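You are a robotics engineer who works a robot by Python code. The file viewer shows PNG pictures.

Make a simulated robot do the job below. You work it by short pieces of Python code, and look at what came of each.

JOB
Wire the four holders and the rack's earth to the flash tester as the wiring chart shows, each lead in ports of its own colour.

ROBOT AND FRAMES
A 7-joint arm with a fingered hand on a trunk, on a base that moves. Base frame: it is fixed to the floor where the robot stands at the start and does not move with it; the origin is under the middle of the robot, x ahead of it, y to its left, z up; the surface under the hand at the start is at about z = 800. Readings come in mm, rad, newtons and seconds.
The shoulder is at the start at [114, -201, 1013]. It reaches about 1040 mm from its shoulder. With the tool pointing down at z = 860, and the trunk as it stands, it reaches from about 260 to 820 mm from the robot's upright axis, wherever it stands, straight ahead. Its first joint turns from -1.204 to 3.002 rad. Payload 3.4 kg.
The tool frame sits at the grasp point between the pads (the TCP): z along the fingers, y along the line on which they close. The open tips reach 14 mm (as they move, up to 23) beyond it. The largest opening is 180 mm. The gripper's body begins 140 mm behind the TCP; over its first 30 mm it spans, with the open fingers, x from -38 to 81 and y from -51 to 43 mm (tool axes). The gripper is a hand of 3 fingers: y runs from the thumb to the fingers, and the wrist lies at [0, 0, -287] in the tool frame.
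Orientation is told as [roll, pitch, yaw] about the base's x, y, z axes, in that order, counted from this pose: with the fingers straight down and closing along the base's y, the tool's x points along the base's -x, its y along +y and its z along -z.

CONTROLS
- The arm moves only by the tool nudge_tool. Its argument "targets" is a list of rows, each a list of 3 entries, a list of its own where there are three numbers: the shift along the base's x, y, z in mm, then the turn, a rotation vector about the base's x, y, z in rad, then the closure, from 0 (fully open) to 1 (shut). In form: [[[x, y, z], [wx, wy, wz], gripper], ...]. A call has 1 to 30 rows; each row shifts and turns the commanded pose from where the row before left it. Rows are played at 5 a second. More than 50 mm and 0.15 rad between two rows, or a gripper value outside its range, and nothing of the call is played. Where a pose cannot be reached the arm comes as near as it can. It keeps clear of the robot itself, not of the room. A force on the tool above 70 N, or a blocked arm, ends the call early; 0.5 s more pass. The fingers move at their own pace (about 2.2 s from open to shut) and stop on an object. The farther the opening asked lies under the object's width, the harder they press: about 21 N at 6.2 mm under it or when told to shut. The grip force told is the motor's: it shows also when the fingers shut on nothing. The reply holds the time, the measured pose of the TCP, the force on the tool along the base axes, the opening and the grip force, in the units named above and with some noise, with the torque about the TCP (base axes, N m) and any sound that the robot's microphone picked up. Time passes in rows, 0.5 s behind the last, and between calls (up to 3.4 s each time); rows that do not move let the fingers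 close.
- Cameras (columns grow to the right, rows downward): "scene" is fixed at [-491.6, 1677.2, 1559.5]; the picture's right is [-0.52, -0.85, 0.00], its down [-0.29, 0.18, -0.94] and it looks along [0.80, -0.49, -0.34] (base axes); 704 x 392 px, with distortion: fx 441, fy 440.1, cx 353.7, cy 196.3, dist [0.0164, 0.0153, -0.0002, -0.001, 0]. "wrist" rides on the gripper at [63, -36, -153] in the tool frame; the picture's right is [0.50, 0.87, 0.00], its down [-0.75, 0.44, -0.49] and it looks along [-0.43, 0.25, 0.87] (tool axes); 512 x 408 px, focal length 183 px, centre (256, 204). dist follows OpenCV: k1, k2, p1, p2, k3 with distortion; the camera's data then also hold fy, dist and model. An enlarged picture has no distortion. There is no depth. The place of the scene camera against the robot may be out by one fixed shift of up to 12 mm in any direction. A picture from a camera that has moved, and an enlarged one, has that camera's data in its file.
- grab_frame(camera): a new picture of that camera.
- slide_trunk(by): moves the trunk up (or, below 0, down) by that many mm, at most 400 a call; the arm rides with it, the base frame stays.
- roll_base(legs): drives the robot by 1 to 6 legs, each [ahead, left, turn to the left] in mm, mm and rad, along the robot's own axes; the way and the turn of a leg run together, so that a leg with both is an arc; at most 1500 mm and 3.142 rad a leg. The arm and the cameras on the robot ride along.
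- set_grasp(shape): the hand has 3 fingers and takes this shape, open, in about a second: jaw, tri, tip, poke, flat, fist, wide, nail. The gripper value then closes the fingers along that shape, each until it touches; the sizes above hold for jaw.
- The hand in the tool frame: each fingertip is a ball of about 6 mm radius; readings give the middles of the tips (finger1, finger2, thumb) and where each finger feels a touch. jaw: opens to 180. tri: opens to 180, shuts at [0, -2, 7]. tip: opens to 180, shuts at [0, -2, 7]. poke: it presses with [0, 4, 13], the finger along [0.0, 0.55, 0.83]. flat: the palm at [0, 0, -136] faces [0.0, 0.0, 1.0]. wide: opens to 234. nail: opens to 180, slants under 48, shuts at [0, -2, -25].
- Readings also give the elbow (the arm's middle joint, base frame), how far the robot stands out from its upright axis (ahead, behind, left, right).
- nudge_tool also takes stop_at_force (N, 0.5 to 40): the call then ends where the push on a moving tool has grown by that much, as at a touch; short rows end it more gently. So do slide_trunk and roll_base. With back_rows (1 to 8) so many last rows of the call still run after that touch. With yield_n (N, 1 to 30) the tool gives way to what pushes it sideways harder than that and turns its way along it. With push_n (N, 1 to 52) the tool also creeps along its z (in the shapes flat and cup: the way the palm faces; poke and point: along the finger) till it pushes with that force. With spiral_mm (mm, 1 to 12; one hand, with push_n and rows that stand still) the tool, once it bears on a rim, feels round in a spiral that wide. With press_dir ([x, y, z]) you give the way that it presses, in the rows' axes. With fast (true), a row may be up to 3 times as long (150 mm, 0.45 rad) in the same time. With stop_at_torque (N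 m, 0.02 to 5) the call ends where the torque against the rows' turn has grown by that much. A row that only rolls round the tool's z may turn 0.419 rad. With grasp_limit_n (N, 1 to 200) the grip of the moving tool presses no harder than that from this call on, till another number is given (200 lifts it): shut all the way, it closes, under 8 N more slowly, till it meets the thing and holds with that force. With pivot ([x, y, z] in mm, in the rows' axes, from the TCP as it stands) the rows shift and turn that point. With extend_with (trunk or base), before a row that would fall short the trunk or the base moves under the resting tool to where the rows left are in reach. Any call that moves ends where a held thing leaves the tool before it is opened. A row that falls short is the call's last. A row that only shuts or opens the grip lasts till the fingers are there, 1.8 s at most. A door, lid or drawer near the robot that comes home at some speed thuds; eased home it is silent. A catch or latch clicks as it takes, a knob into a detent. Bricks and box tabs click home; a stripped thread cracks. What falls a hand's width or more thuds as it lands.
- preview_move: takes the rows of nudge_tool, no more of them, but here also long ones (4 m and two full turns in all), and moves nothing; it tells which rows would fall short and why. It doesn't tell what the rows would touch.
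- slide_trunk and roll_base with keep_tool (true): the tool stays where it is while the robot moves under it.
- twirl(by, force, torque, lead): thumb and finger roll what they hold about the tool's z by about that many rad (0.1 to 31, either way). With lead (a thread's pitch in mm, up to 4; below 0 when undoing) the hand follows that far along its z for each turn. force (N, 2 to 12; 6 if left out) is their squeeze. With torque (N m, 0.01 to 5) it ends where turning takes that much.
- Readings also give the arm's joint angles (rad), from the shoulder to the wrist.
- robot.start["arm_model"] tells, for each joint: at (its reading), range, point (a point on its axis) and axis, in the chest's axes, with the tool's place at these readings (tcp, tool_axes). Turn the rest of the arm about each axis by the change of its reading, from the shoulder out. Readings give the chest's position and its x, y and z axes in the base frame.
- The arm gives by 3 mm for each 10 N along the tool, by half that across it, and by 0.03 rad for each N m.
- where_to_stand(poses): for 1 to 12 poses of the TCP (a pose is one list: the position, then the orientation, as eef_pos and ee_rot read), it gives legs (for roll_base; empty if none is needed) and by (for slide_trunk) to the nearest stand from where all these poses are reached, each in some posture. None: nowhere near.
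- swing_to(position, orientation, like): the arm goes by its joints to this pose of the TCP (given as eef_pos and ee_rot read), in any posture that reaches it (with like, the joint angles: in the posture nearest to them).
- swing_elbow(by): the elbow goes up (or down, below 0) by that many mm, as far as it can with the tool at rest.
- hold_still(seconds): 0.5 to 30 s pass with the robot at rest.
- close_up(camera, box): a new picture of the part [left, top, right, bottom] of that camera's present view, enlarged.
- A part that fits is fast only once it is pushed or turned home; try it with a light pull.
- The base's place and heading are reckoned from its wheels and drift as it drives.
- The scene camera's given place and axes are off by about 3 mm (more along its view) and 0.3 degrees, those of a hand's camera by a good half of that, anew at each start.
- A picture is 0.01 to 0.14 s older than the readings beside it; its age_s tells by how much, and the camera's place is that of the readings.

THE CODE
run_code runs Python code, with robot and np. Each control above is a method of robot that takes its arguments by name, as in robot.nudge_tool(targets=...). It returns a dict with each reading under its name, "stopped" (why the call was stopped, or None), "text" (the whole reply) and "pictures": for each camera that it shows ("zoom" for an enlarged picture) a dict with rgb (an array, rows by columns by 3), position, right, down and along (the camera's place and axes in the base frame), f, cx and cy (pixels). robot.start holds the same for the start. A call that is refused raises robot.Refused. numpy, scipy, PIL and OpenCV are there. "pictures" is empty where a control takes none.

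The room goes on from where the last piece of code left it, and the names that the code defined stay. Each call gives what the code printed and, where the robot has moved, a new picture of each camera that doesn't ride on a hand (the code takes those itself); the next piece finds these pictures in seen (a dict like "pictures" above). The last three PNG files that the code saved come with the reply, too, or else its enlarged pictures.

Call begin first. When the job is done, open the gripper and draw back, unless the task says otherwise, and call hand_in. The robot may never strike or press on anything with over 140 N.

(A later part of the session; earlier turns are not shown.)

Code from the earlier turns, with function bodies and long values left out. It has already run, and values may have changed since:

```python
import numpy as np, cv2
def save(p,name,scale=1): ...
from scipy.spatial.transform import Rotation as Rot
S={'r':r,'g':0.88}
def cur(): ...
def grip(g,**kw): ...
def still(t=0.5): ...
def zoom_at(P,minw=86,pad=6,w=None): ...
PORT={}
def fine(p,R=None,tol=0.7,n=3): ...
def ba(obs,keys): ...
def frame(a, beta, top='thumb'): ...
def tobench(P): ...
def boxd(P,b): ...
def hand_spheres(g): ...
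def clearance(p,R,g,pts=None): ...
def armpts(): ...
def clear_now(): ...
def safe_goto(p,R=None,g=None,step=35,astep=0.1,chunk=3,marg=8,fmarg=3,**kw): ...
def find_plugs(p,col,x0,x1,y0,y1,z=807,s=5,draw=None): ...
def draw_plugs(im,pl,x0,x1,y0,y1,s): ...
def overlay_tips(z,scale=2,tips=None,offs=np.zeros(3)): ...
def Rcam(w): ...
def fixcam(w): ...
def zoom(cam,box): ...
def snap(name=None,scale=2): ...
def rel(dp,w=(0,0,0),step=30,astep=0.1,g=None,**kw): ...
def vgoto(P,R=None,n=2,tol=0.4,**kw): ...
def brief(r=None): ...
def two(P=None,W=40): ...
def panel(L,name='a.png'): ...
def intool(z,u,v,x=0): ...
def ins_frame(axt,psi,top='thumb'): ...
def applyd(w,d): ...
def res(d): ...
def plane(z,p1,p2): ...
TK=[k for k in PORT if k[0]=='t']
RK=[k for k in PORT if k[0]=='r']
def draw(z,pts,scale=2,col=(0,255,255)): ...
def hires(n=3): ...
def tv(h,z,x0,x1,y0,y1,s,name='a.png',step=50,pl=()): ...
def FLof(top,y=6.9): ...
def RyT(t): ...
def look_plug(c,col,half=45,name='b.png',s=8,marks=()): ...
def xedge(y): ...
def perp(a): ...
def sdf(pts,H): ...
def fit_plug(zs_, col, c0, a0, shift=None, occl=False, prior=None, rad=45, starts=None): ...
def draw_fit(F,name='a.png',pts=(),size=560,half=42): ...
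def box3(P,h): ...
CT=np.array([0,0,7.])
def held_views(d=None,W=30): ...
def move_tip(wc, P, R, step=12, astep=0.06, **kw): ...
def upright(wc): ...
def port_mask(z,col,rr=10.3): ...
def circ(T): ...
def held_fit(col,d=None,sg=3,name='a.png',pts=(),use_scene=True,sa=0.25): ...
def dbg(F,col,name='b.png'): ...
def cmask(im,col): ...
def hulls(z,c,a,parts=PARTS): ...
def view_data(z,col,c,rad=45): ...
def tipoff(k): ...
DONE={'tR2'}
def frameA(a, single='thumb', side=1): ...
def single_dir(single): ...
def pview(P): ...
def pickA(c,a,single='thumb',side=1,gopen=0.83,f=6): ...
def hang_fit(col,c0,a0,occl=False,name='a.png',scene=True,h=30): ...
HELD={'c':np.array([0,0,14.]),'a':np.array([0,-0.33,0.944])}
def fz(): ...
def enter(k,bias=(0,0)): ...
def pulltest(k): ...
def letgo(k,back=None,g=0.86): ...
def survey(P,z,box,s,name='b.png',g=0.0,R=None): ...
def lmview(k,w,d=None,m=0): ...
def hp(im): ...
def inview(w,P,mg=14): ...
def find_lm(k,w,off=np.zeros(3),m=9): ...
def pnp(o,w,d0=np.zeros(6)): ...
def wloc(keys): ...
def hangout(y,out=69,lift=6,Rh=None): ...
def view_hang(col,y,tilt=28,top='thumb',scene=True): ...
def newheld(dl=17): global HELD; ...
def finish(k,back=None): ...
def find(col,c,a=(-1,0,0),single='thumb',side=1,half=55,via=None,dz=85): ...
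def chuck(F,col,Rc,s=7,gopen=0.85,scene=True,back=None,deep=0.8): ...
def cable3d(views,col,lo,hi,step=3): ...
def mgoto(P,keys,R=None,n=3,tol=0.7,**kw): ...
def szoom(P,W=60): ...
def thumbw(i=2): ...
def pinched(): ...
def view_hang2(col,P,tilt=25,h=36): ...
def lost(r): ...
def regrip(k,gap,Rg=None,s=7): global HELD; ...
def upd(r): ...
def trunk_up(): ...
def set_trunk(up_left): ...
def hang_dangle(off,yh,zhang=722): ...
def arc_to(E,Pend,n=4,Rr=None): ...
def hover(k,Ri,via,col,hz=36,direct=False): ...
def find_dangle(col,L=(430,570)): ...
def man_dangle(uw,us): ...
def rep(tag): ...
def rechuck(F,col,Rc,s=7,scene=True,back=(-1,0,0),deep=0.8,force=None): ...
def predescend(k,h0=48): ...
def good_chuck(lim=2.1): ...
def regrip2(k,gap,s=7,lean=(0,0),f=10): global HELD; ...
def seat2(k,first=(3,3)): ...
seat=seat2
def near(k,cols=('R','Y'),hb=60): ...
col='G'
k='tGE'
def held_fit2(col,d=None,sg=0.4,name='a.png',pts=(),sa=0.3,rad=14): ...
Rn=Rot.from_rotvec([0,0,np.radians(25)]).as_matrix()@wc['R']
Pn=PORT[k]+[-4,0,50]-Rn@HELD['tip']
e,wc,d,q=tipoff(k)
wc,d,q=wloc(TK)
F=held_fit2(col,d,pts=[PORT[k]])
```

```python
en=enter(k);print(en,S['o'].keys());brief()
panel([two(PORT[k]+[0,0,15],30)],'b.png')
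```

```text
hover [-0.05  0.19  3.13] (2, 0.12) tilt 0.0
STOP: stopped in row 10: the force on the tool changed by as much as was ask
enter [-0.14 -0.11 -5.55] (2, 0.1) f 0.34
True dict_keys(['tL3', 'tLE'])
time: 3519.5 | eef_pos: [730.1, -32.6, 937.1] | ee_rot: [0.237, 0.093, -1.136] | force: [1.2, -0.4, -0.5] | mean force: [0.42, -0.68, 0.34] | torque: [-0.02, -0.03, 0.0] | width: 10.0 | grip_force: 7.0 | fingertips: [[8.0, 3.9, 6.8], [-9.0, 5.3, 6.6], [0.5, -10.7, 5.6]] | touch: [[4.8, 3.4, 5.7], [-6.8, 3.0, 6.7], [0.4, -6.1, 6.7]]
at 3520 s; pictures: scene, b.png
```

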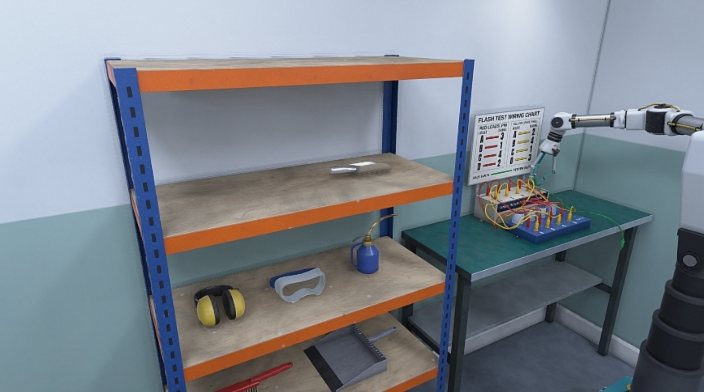

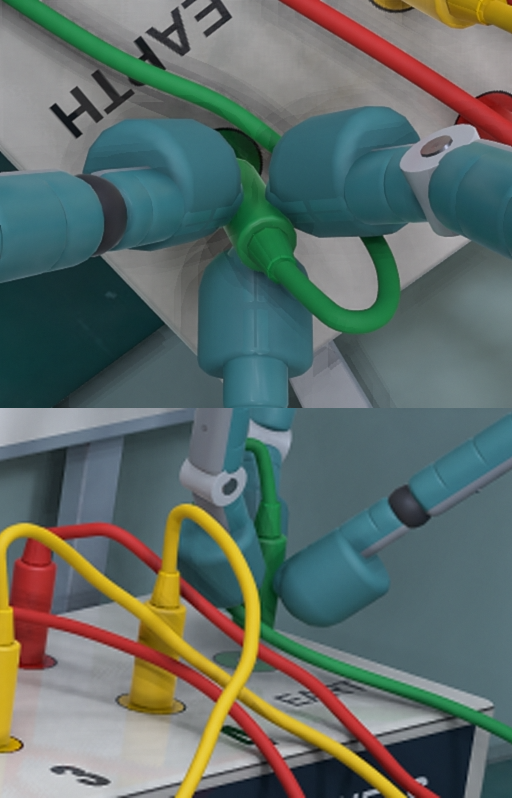

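```python
s_=seat(k)
panel([two(PORT[k]+[0,0,15],30)],'b.png')
```

```text
NOTE: heard: snap
seat [(4.1, 0.1, -0.2, np.float64(-0.7)), (4.4, 0.1, -0.5, np.float64(-0.7)), (5.9, 0.2, -0.1, np.float64(-0.7)), (6.7, -0.0, -0.3, np.float64(-0.7)), 8.6, (7.2, -0.5, -0.4, np.float64(0.3)), 10.2, (7.9, -0.7, -0.7, np.float64(0.3)), 10.5, (9.2, -0.5, -0.7, np.float64(0.3)), (10.5, -1.1, -1.1, np.float64(0.4)), (10.9, -1.3, -1.0, np.float64(0.4)), (12.0, -1.9, -0.8, np.float64(0.4)), (11.7, -0.6, -0.7, np.float64(0.8)), (10.7, -1.5, -0.6, np.float64(0.8))] [  0.1  -0.3 -16.1] True
time: 3534.4 | eef_pos: [728.7, -34.1, 925.1] | ee_rot: [0.241, 0.094, -1.133] | force: [-1.4, -1.0, 9.4] | mean force: [-1.46, -0.6, 10.72] | torque: [-0.02, 0.0, 0.02] | width: 11.4 | grip_force: 10.9 | fingertips: [[7.3, 5.2, 6.7], [-8.9, 6.3, 6.7], [0.3, -8.6, 5.1]] | touch: [[5.9, 4.8, 6.0], [-7.0, 4.4, 6.0], [0.2, -5.4, 5.9]] | heard: snap
at 3534 s; pictures: scene, b.png
```

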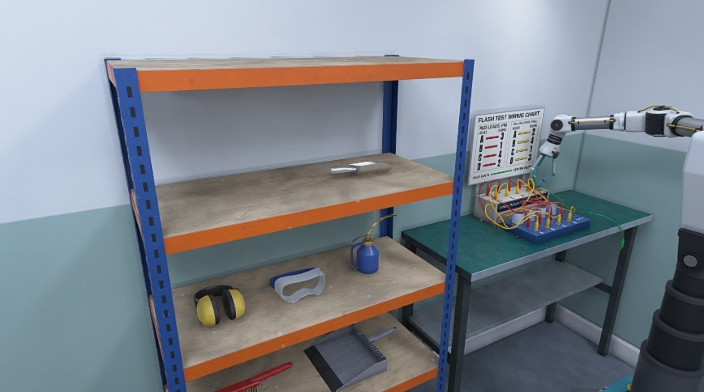

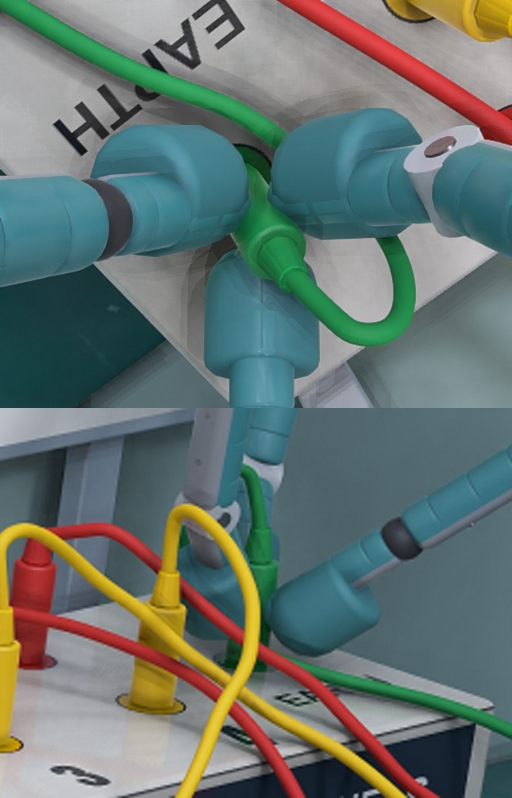

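```python
ok=pulltest(k);print('holds',ok)
if ok:
    letgo(k,back=np.array([-0.8,-0.6,0]),g=0.88);save(szoom([560,-70,860],150),'b.png',1.5);brief()
else: panel([two(PORT[k]+[0,0,15],36)],'b.png')
```

```text
pull [5.4, 4.0, 2.0, 0.2, -1.8, -4.1] [ -0.3  -0.6 -14.5]
holds True
time: 3551.0 | eef_pos: [688.2, -64.4, 1012.2] | ee_rot: [0.238, 0.095, -1.135] | force: [0.1, 0.4, 0.6] | mean force: [-0.03, -0.37, 0.14] | torque: [0.0, 0.01, 0.03] | width: 20.5 | grip_force: 0.1 | fingertips: [[15.0, 8.8, 7.0], [-15.0, 8.5, 8.3], [-0.4, -16.6, 8.3]]
at 3551 s; pictures: scene, a.png, b.png
```

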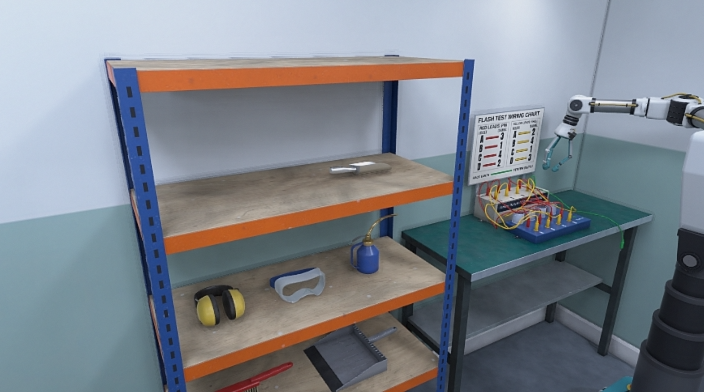

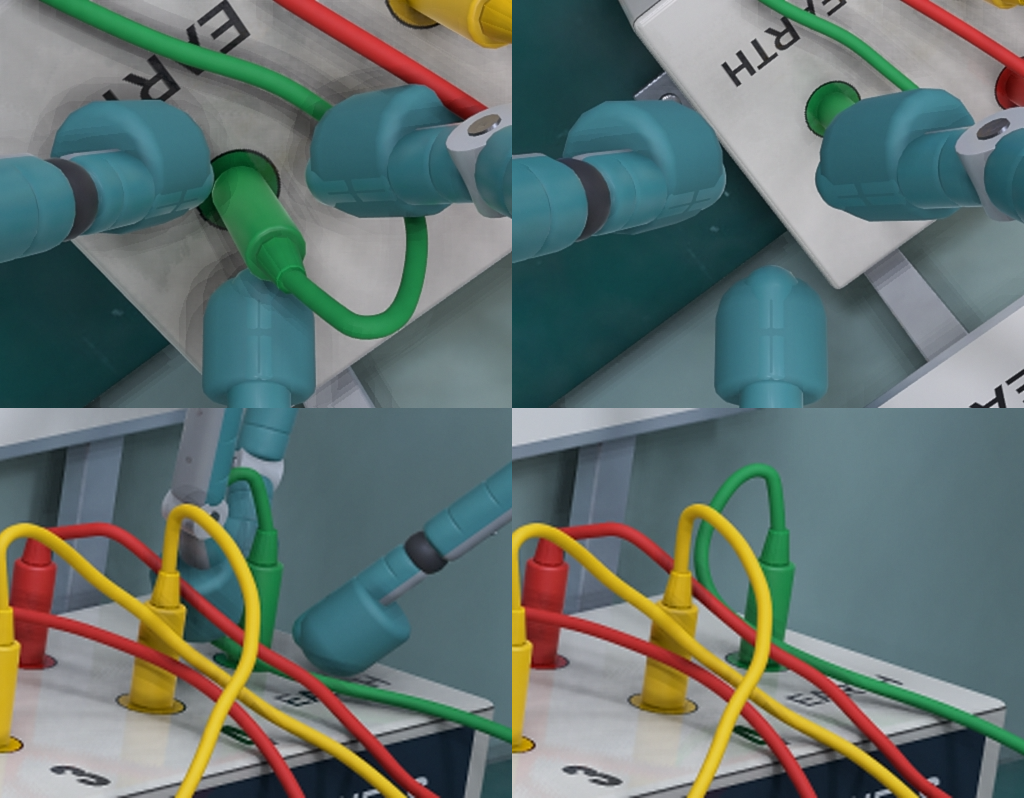

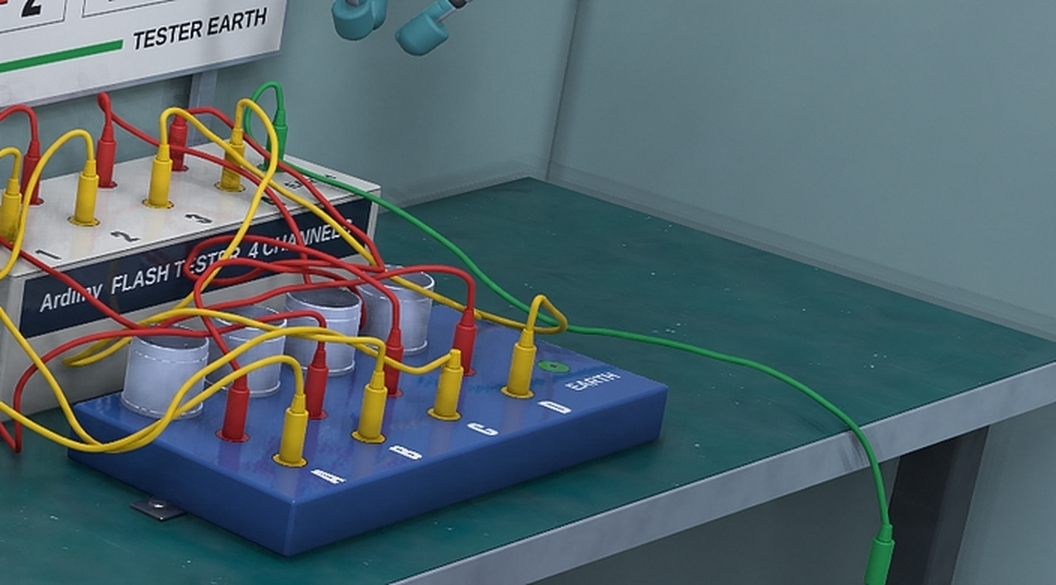

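```python
Rc=frame([-1,0,0],np.radians(-17),'thumb')
for P in [(540,-120,1030),(410,-160,950),(330,-165,850)]:
    r=safe_goto(P,Rc,g=0.6,step=25);print(clear_now(),S['r']['joint angles'])
    if r is None: break
zs=szoom([380,-165,740],100);zw=zoom_at(box3([380,-165,740],70))
Q=cable3d([zw,zs],col,[340,-230,620],[420,-100,790],step=3)
zl=np.percentile(Q[:,2],2);q=Q[(Q[:,2]>zl)&(Q[:,2]<zl+30)];Ph=np.r_[np.median(q[:,:2],0),zl+14];print(Ph,len(Q))
save(zs,'b.png',1.2)
```

```text
{'finger': (165.8, 'tester'), 'palm': (252.6, 'chart'), 'wrist': (270.7, 'chart'), 'camera': (284.8, 'holders'), 'forearm': (85.7, 'rwall'), 'upperarm': (92.7, 'rwall')} [1.775, 1.248, -1.721, 2.037, 1.421, -1.36, 0.805]
{'finger': (128.8, 'rack'), 'palm': (248.5, 'rack'), 'wrist': (230.0, 'rwall'), 'camera': (259.1, 'rack'), 'forearm': (52.4, 'rwall'), 'upperarm': (59.4, 'rwall')} [1.609, 1.613, -1.775, 2.358, 1.215, -1.227, 0.806]
{'finger': (70.0, 'table'), 'palm': (187.3, 'table'), 'wrist': (221.1, 'rwall'), 'camera': (221.6, 'table'), 'forearm': (53.4, 'rwall'), 'upperarm': (60.4, 'rwall')} [1.403, 1.749, -1.974, 2.435, 0.867, -0.972, 0.885]
[ 379. -188.  718.] 396
at 3563 s; pictures: scene, b.png
```

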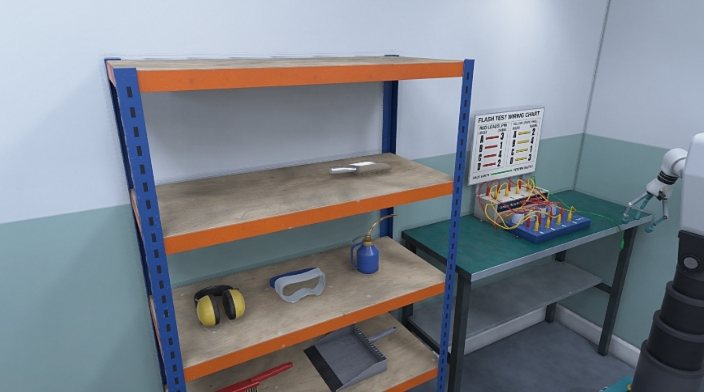

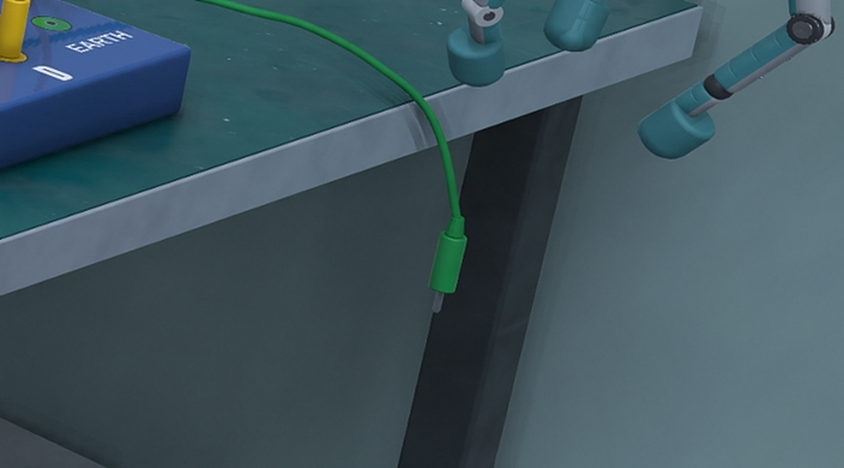

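```python
F=view_hang2(col,Ph);print(S['r']['elbow'])
```

```text
{'finger': (40.6, 'table'), 'palm': (140.7, 'table'), 'wrist': (197.3, 'rwall'), 'camera': (181.1, 'table'), 'forearm': (52.1, 'rwall'), 'upperarm': (59.1, 'rwall')} [1.314, 1.724, -2.189, 2.279, 0.403, -0.649, 1.143]
hang [ 382.6 -190.9  714.3] [ 0.002  0.    -1.   ] [ 5.  -4.4 -0.1] [(183, 247), (310, 403)]
[-51.9, -320.4, 1260.4]
at 3566 s; pictures: scene, a.png
```

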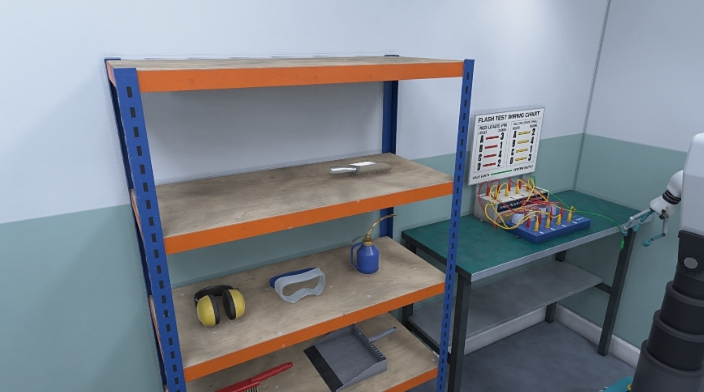

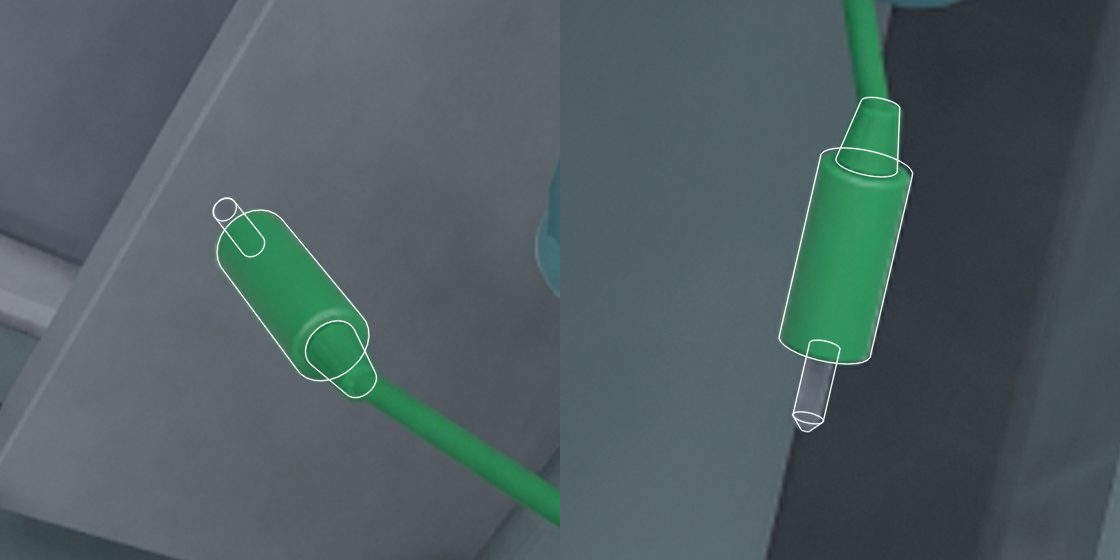

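```python
for t in (-28,-32,-36,-40):
    Rc=frame([-1,0,0],np.radians(t),'thumb');cl=clearance(F['c']-F['a']*6-Rc@CT,Rc,0.82);print(t,cl)
    if cl['finger'][0]>6: break
F=chuck(F,col,Rc,s=7,deep=0.8,gopen=0.82);print(clear_now())
```

```text
-28 {'finger': (2.0, 'table'), 'palm': (69.9, 'table'), 'wrist': (165.5, 'table'), 'camera': (115.3, 'table')}
-32 {'finger': (4.1, 'table'), 'palm': (75.3, 'table'), 'wrist': (170.3, 'table'), 'camera': (121.1, 'table')}
-36 {'finger': (6.5, 'table'), 'palm': (80.9, 'table'), 'wrist': (175.4, 'table'), 'camera': (126.9, 'table')}
plan {'finger': (6.3, 'table'), 'palm': (81.3, 'table'), 'wrist': (176.0, 'table'), 'camera': (127.1, 'table')}
hang [ 384.9 -190.2  713.1] [-0.078  0.03  -0.997] [ 7.4 -5.  -0.1] [(268, 351), (80, 166)]
hang [ 378.6 -183.   699.5] [-0.088 -0.077 -0.993] [ 1.1 -4.7 -0.2] [(199, 388), (256, 434)]
at [ 0.2 -1.9  0. ]
 6N circ [0.2 0.2] r 10.7 w 9.8 F 6.0 [[9.4, 5.5], [-9.1, 5.5], [-0.2, -10.5]]
 7N circ [0.2 1.2] r 10.2 w 10.6 F 6.8 [[9.4, 5.5], [-9.1, 5.5], [0.0, -9.0]]
chuck ok True [0.2 1.2] 10.2
{'finger': (18.5, 'table'), 'palm': (77.5, 'table'), 'wrist': (168.8, 'table'), 'camera': (127.0, 'table'), 'forearm': (55.7, 'rwall'), 'upperarm': (62.7, 'rwall')}
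at 3585 s; pictures: scene, c.png
```

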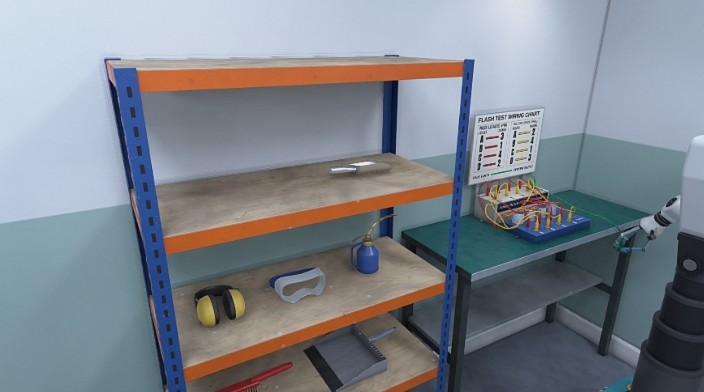

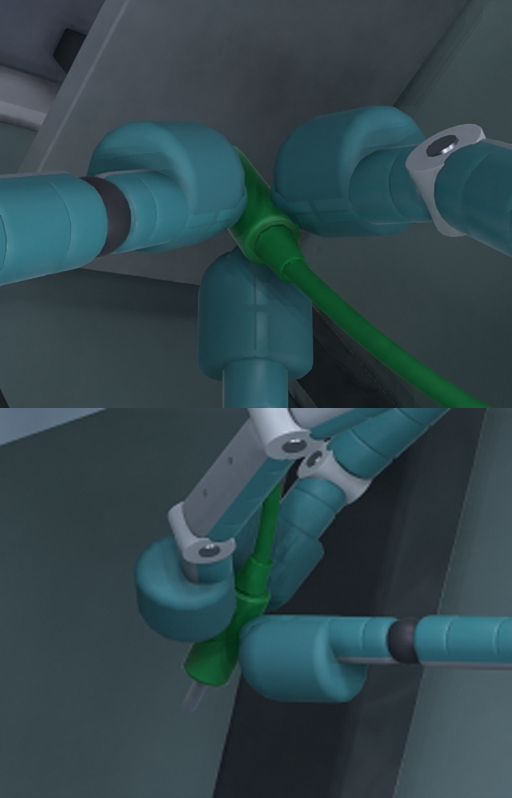

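```python
k='rGE';newheld(15);HELD['c']=np.array([0,-1,11.]);HELD['tip']=HELD['c']+29*HELD['a'];Ri=ins_frame(HELD['a'],0.0)
rel([-14,0,2]);rel([-10,0,45]);rep('off');print(clear_now())
r=safe_goto([345,-180,880],Ri,step=14);rep('up');print(clear_now())
r=r and safe_goto([400,-110,940],Ri,step=14)
r=r and safe_goto(PORT[k]+[-45,-3,35]-Ri@HELD['tip'],Ri,step=10);still(0.8);rep('front');print(clear_now())
wc,d,q=wloc(RK);print(d.round(2),q,list(S['o']))
F=held_fit2(col,d,pts=[PORT[k]]);print('tip-port',(F['c']+29*F['a']-PORT[k]).round(1))
save(szoom(PORT[k]+[20,0,25],90),'b.png',1.5)
save(zoom_at(box3(PORT[k]+[0,0,15],60)),'c.png',1.5)
```

```text
off circ [-1.5  1. ] r 10.1 w 9.7 F 6.7 [[7.4, 5.7], [-9.8, 6.7], [0.0, -9.0]]
{'finger': (34.9, 'table'), 'palm': (120.3, 'table'), 'wrist': (203.4, 'rwall'), 'camera': (161.6, 'table'), 'forearm': (53.0, 'rwall'), 'upperarm': (60.0, 'rwall')}
up circ [-1.1  0. ] r 10.3 w 9.8 F 6.7 [[8.0, 4.8], [-9.9, 5.3], [0.1, -10.2]]
{'finger': (87.8, 'table'), 'palm': (205.0, 'table'), 'wrist': (207.3, 'rwall'), 'camera': (234.7, 'table'), 'forearm': (52.7, 'rwall'), 'upperarm': (59.7, 'rwall')}
front circ [-1.1  0. ] r 10.3 w 9.8 F 6.9 [[8.0, 4.8], [-9.9, 5.3], [0.1, -10.2]]
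{'finger': (68.1, 'rack'), 'palm': (186.7, 'rack'), 'wrist': (283.9, 'holders'), 'camera': (206.4, 'rack'), 'forearm': (89.2, 'rwall'), 'upperarm': (96.2, 'rwall')}
[-0.27 -2.59  0.19 -0.    0.   -0.  ] (3, 0.28) ['rLC', 'rLD', 'rLE']
held c [-2.15 -1.2  13.62] a [-0.1   -0.294  0.95 ] tip [-5.05 -9.74 41.18] circ [-1.1  0. ] world a [-0.039 -0.094 -0.995] sh [-0.09 -0.15 -0.1 ] [(144, 448), (159, 432)]
tip-port [-45.   -9.2  34. ]
at 3606 s; pictures: scene, a.png, b.png, c.png
```

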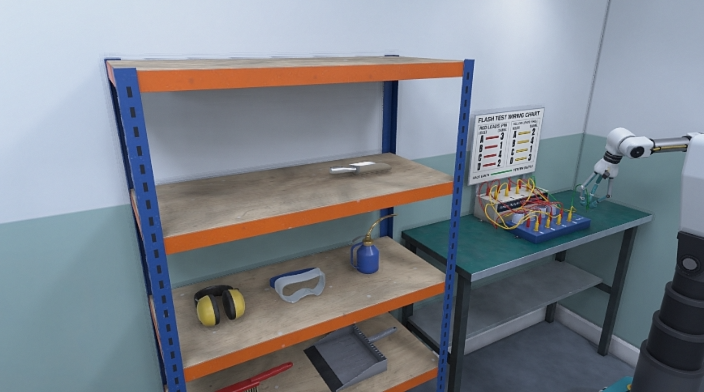

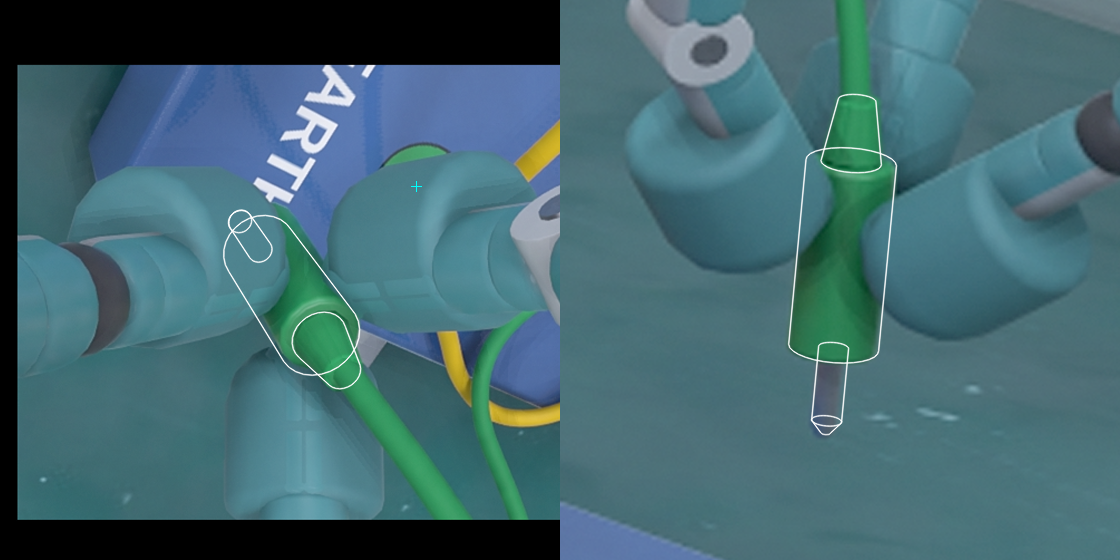

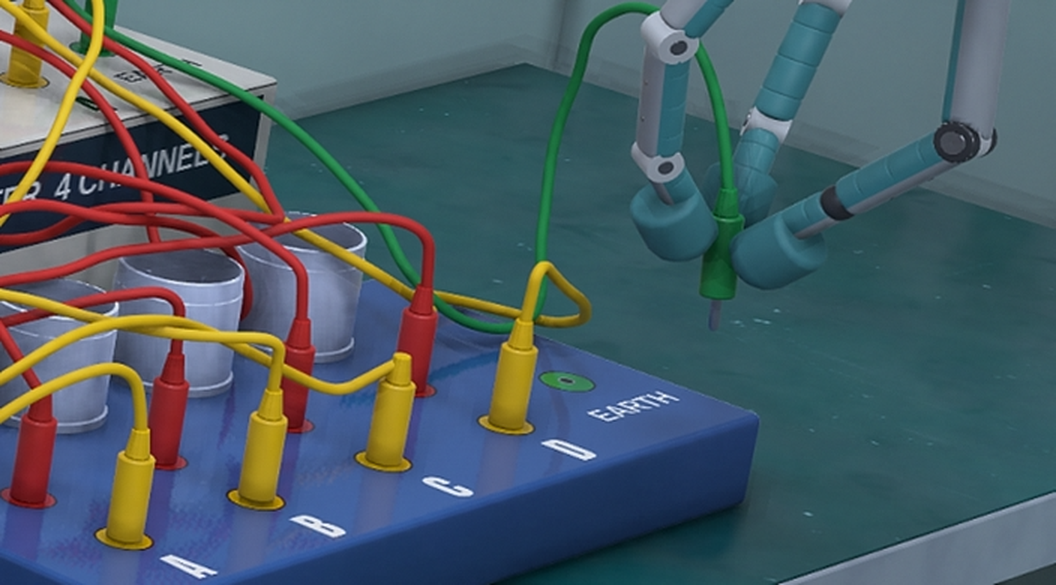

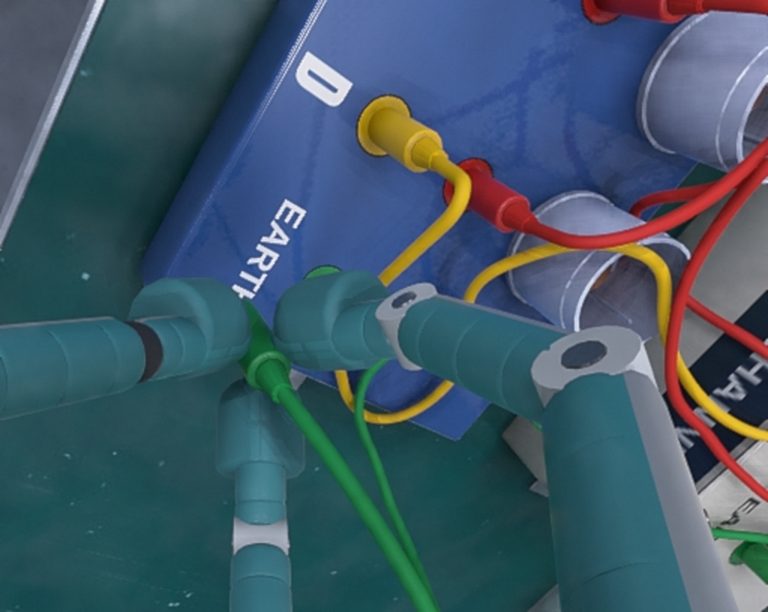

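```python
e,wc,d,q=tipoff(k)
move_tip(wc,PORT[k]+[-30,-2,20],upright(wc),stop_at_force=3);still(0.5)
e,wc,d,q=tipoff(k);rel(-e+[-26,-1,8],step=4,stop_at_force=1.5);still(0.8)
wc,d,q=wloc(RK);print(d.round(2),q,list(S['o']));rep('low')
F=held_fit2(col,d,pts=[PORT[k]]);print('tip-port',(F['c']+29*F['a']-PORT[k]).round(1))
draw_fit(F,'a.png',[PORT[k]],size=760,half=32)
save(szoom(PORT[k]+[0,0,25],40),'b.png',1.5)
```

```text
[ 0.17 -2.63  0.62  0.   -0.   -0.  ] (2, 0.14) ['rLC', 'rLD']
low circ [-1.1  0. ] r 10.3 w 9.9 F 7.2 [[8.0, 4.8], [-9.9, 5.3], [0.1, -10.2]]
held c [-0.99 -2.14 12.64] a [-0.071 -0.312  0.947] tip [ -3.05 -11.19  40.11] circ [-1.1  0. ] world a [-0.018  0.024 -1.   ] sh [-0.48 -0.68 -0.09] [(103, 379), (145, 416)]
tip-port [-27.2   0.6   7.9]
at 3610 s; pictures: scene, a.png, b.png
```

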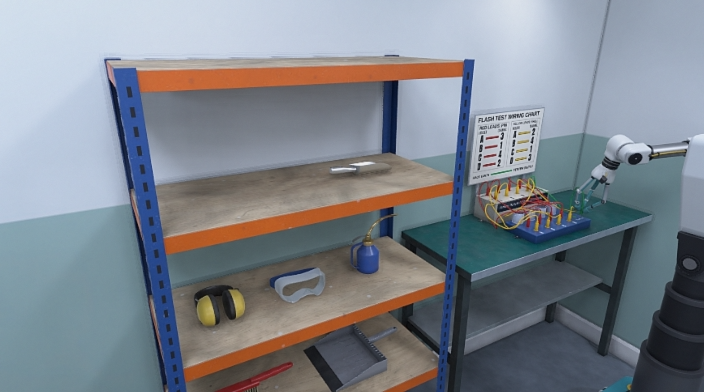

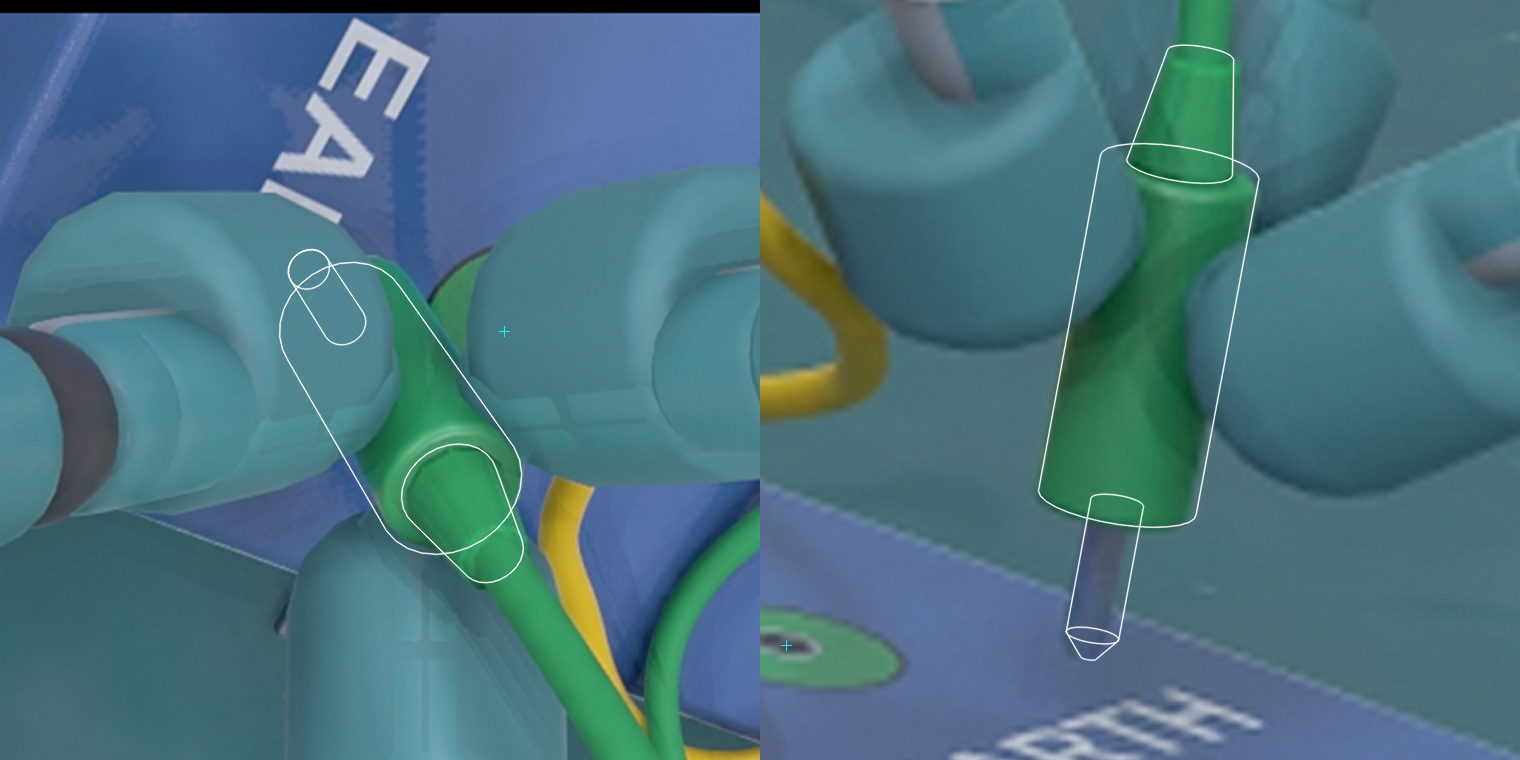

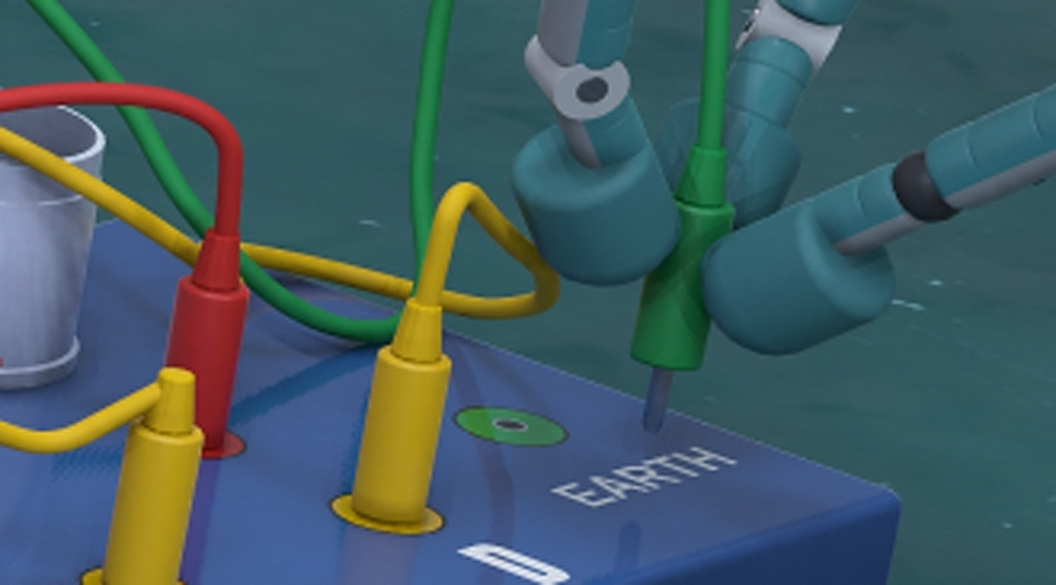

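```python
HELD['tip']=HELD['tip']+0.7*np.array([0.835,0.47,0]);aa=HELD['tip']-HELD['c'];HELD['a']=aa/np.linalg.norm(aa)
e,wc,d,q=tipoff(k);rel(-e+[-22,0,3],step=3,stop_at_force=1.5);still(0.5)
e,wc,d,q=tipoff(k);rel(-e+[0,0,3],step=3,stop_at_force=1.8);still(0.5)
for i in range(4):
    e,wc,d,q=tipoff(k);print(e.round(1),q,S['r']['mean force'])
    if np.hypot(*e[:2])<0.45 and e[2]<5: break
    rel(-e+[0,0,3],step=3,stop_at_force=3);still(0.5)
rep('over');panel([two(PORT[k]+[0,0,15],30)],'b.png')
F=held_fit2.__call__(col,d,pts=[PORT[k]]) if False else None
zw,zs=held_views(d);draw_fit(dict(c=zw['tcp']+zw['R']@HELD['c'],a=zw['R']@HELD['a'],sh=np.zeros((2,3)),views=[zw,zs]),'a.png',[PORT[k]],size=760,half=32)
```

```text
[-0.3 -0.5  5.3] (1, 0.13) [-0.11, -0.04, -0.52]
[ 0.4 -0.4  2.2] (1, 0.21) [0.46, 0.04, 0.27]
[0.1 0.6 3.4] (1, 0.01) [-0.21, -0.33, 0.07]
[ 0.3 -1.4  0.6] (1, 0.1) [-0.12, 0.01, -0.33]
over circ [-1.1  0.9] r 9.9 w 10.4 F 7.1 [[8.0, 4.8], [-9.9, 5.3], [-0.3, -9.0]]
at 3619 s; pictures: scene, b.png, a.png
```

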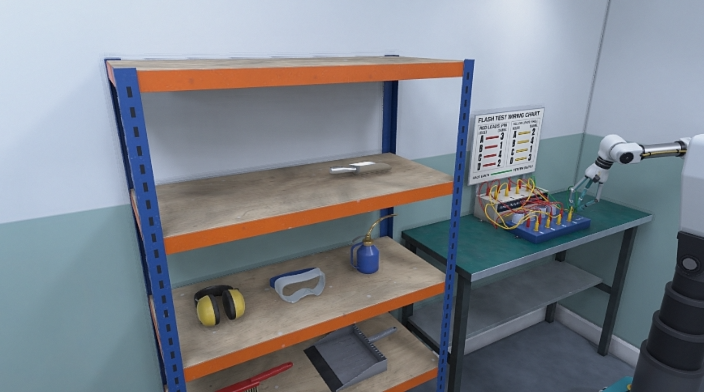

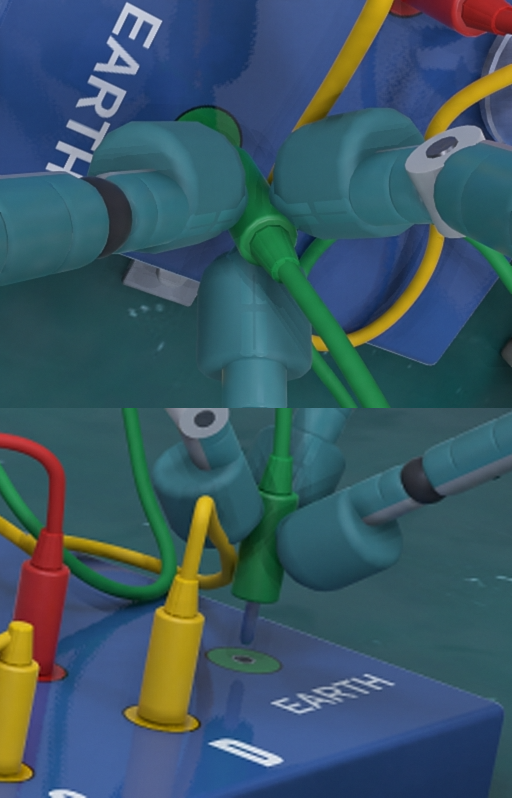

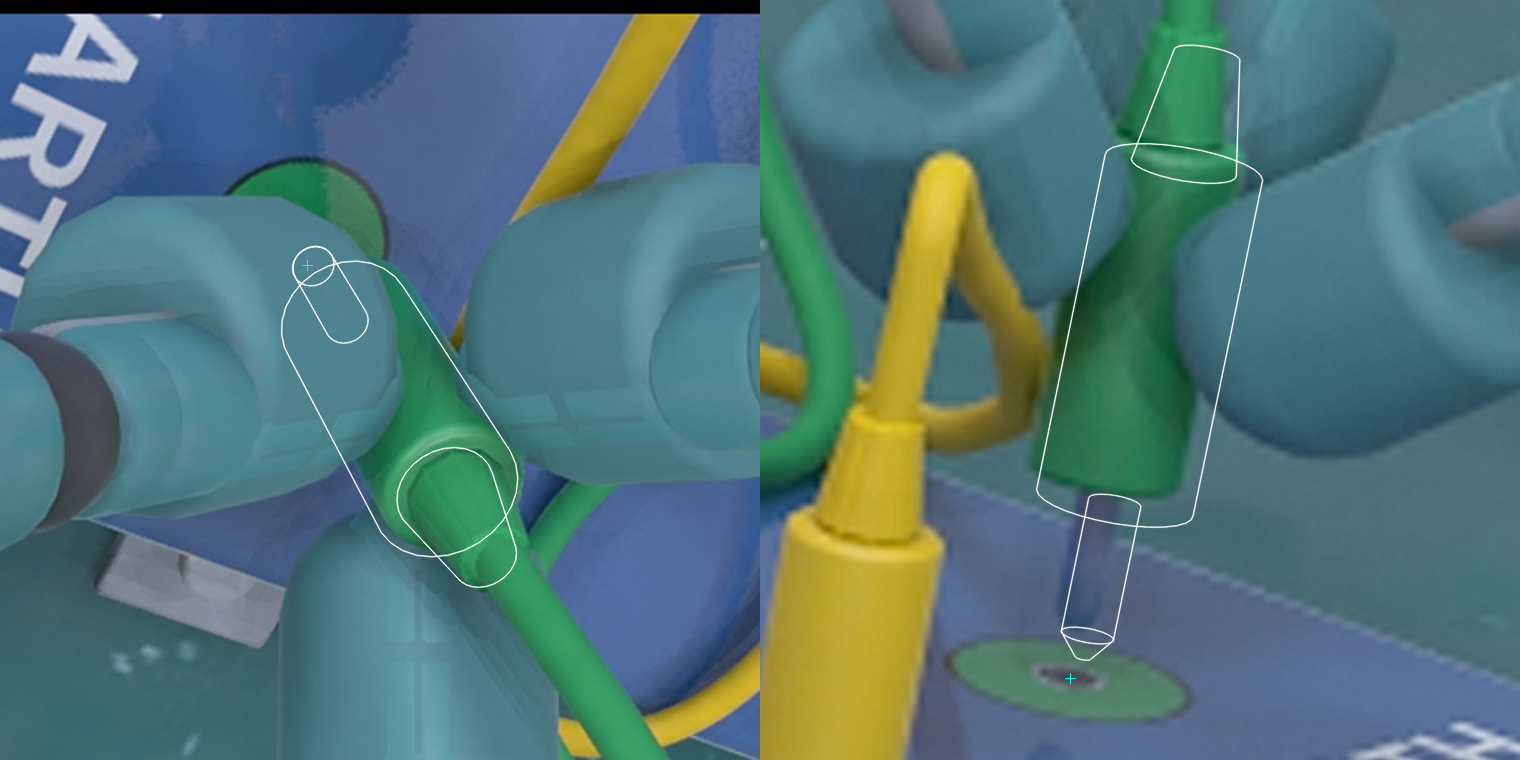

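```python
z0=cur()[0][2]
r=rel([-0.4,-0.2,0],step=1)
r=rel([0,0,-12],step=1.2,stop_at_force=3.0);f=fz();print('down',round(cur()[0][2]-z0,1),f);brief()
e,wc,d,q=tipoff(k);print(e.round(1),q)
panel([two(PORT[k]+[0,0,15],24)],'b.png');save(szoom(PORT[k]+[0,0,15],22),'a.png',1.3)
```

```text
STOP: stopped in row 10: the force on the tool changed by as much as was ask
down -8.7 1.42
time: 3622.5 | eef_pos: [507.1, -27.5, 876.0] | ee_rot: [0.302, 0.093, -1.569] | force: [0.1, -1.6, 1.5] | mean force: [-0.01, -0.48, 1.42] | torque: [0.0, 0.01, -0.02] | width: 10.3 | grip_force: 7.4 | fingertips: [[8.0, 4.8, 7.0], [-9.9, 5.3, 6.6], [-0.3, -9.0, 6.6]] | touch: [[5.1, 3.7, 5.9], [-6.5, 3.7, 6.0], [0.3, -4.5, 6.9]]
[-0.7  0.4 -5. ] (1, 0.07)
at 3623 s; pictures: scene, b.png, a.png
```

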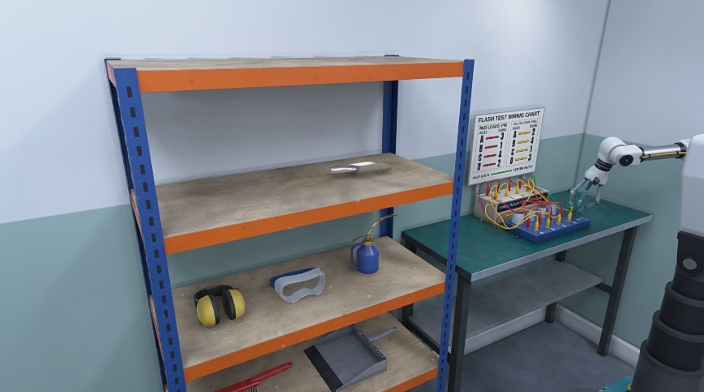

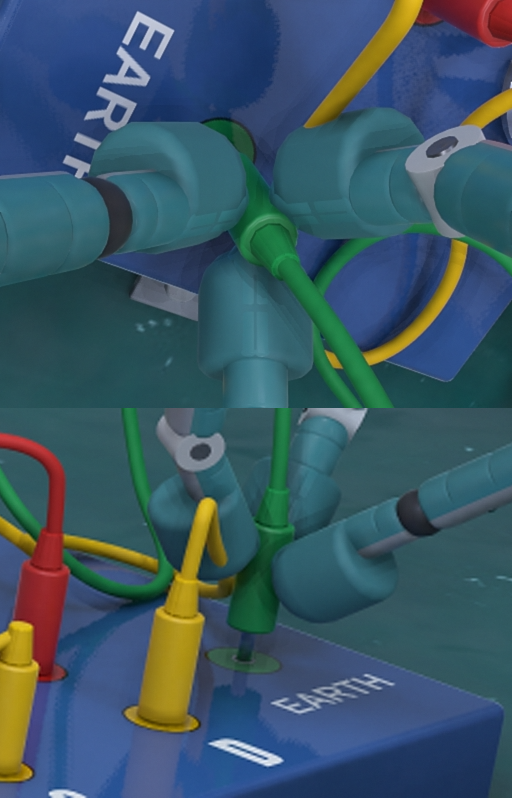

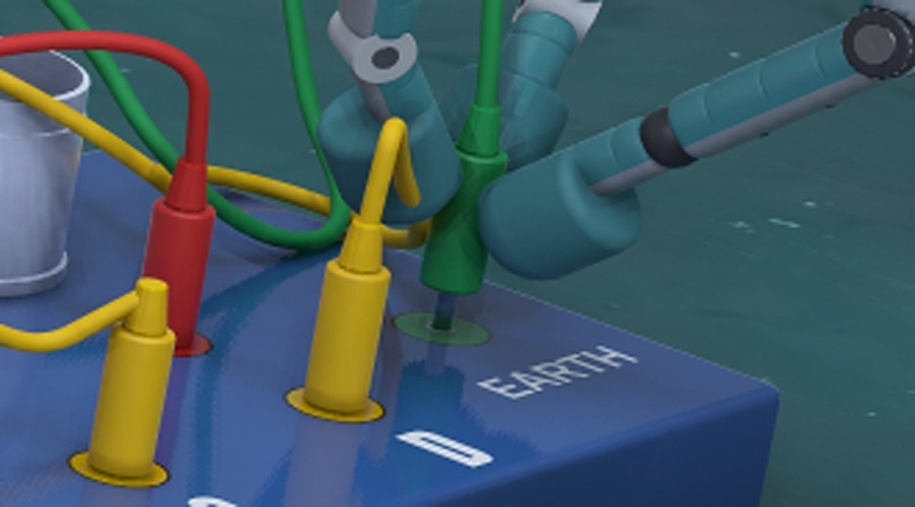

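```python
s_=seat(k)
if s_: ok=pulltest(k);print('holds',ok)
panel([two(PORT[k]+[0,0,15],24)],'b.png');save(szoom(PORT[k]+[0,0,15],22),'a.png',1.3)
```

```text
NOTE: heard: snap
seat [(4.0, 0.0, -0.9, np.float64(0.9)), (4.3, -0.0, -0.6, np.float64(0.7)), (5.4, -0.8, -0.1, np.float64(0.7)), (6.0, 0.1, -0.5, np.float64(1.0)), (7.1, -0.4, -0.5, np.float64(1.0)), 9.0, (7.9, -0.6, -1.1, np.float64(1.7)), 10.5, (9.4, -0.9, -1.0, np.float64(1.6)), (9.5, -1.1, -0.9, np.float64(1.6)), (11.6, -1.9, -0.6, np.float64(1.6)), (11.5, -0.8, -0.5, np.float64(1.6)), (12.5, -1.9, -0.5, np.float64(1.6)), (9.4, -0.4, -0.3, np.float64(1.5))] [ -1.2   1.4 -15.8] True
time: 3637.4 | eef_pos: [507.0, -25.2, 865.4] | ee_rot: [0.307, 0.094, -1.568] | force: [-0.3, -0.6, 9.2] | mean force: [-0.43, -0.33, 9.41] | torque: [-0.01, -0.01, 0.02] | width: 10.5 | grip_force: 10.5 | fingertips: [[8.0, 4.8, 7.0], [-9.3, 6.0, 7.8], [-0.2, -8.0, 5.6]] | touch: [[5.2, 4.0, 5.8], [-5.7, 5.0, 5.5], [-0.4, -4.0, 7.1]]
pull [5.9, 3.1, 1.7, -0.7, -3.0] [ -1.8   0.6 -13.3]
holds True
at 3645 s; pictures: scene, b.png, a.png
```

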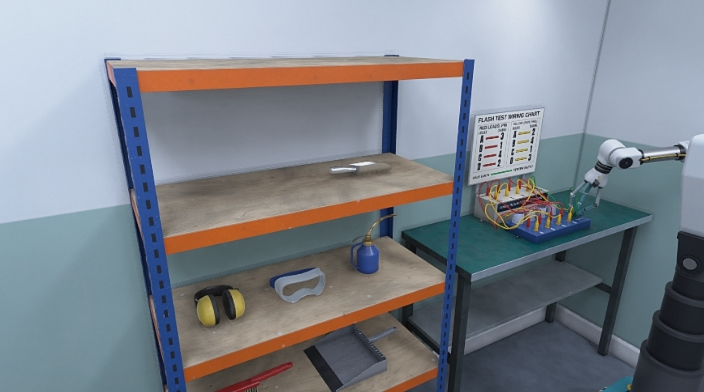

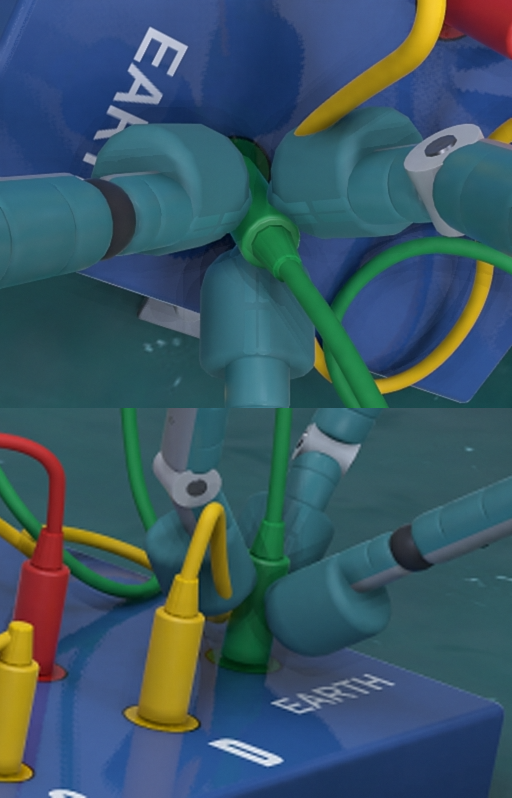

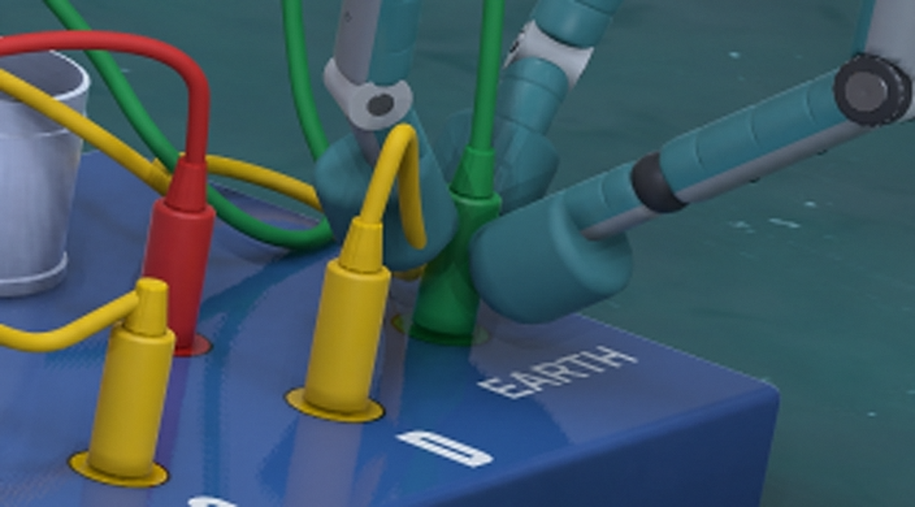

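```python
letgo(k,back=np.array([-1.,0,0]),g=0.87);brief()
rel([-50,0,30],step=12,stop_at_force=3);still(0.8);print(clear_now())
save(szoom([590,30,880],130),'b.png',1.5);print(len(DONE),sorted(DONE))
```

```text
time: 3652.1 | eef_pos: [457.7, -26.4, 950.8] | ee_rot: [0.303, 0.094, -1.569] | force: [0.4, 0.5, 0.6] | mean force: [-0.13, -0.3, -0.01] | torque: [0.03, 0.0, 0.03] | width: 22.1 | grip_force: 0.1 | fingertips: [[16.6, 8.4, 8.1], [-15.5, 9.4, 6.7], [-0.4, -18.3, 7.4]]
{'finger': (144.3, 'rack'), 'palm': (262.6, 'rack'), 'wrist': (336.8, 'rwall'), 'camera': (292.6, 'rack'), 'forearm': (64.3, 'rwall'), 'upperarm': (71.3, 'rwall')}
18 ['rGE', 'rRA', 'rRB', 'rRC', 'rRD', 'rYA', 'rYB', 'rYC', 'rYD', 'tGE', 'tR1', 'tR2', 'tR3', 'tR4', 'tY1', 'tY2', 'tY3', 'tY4']
at 3656 s; pictures: scene, a.png, b.png
```

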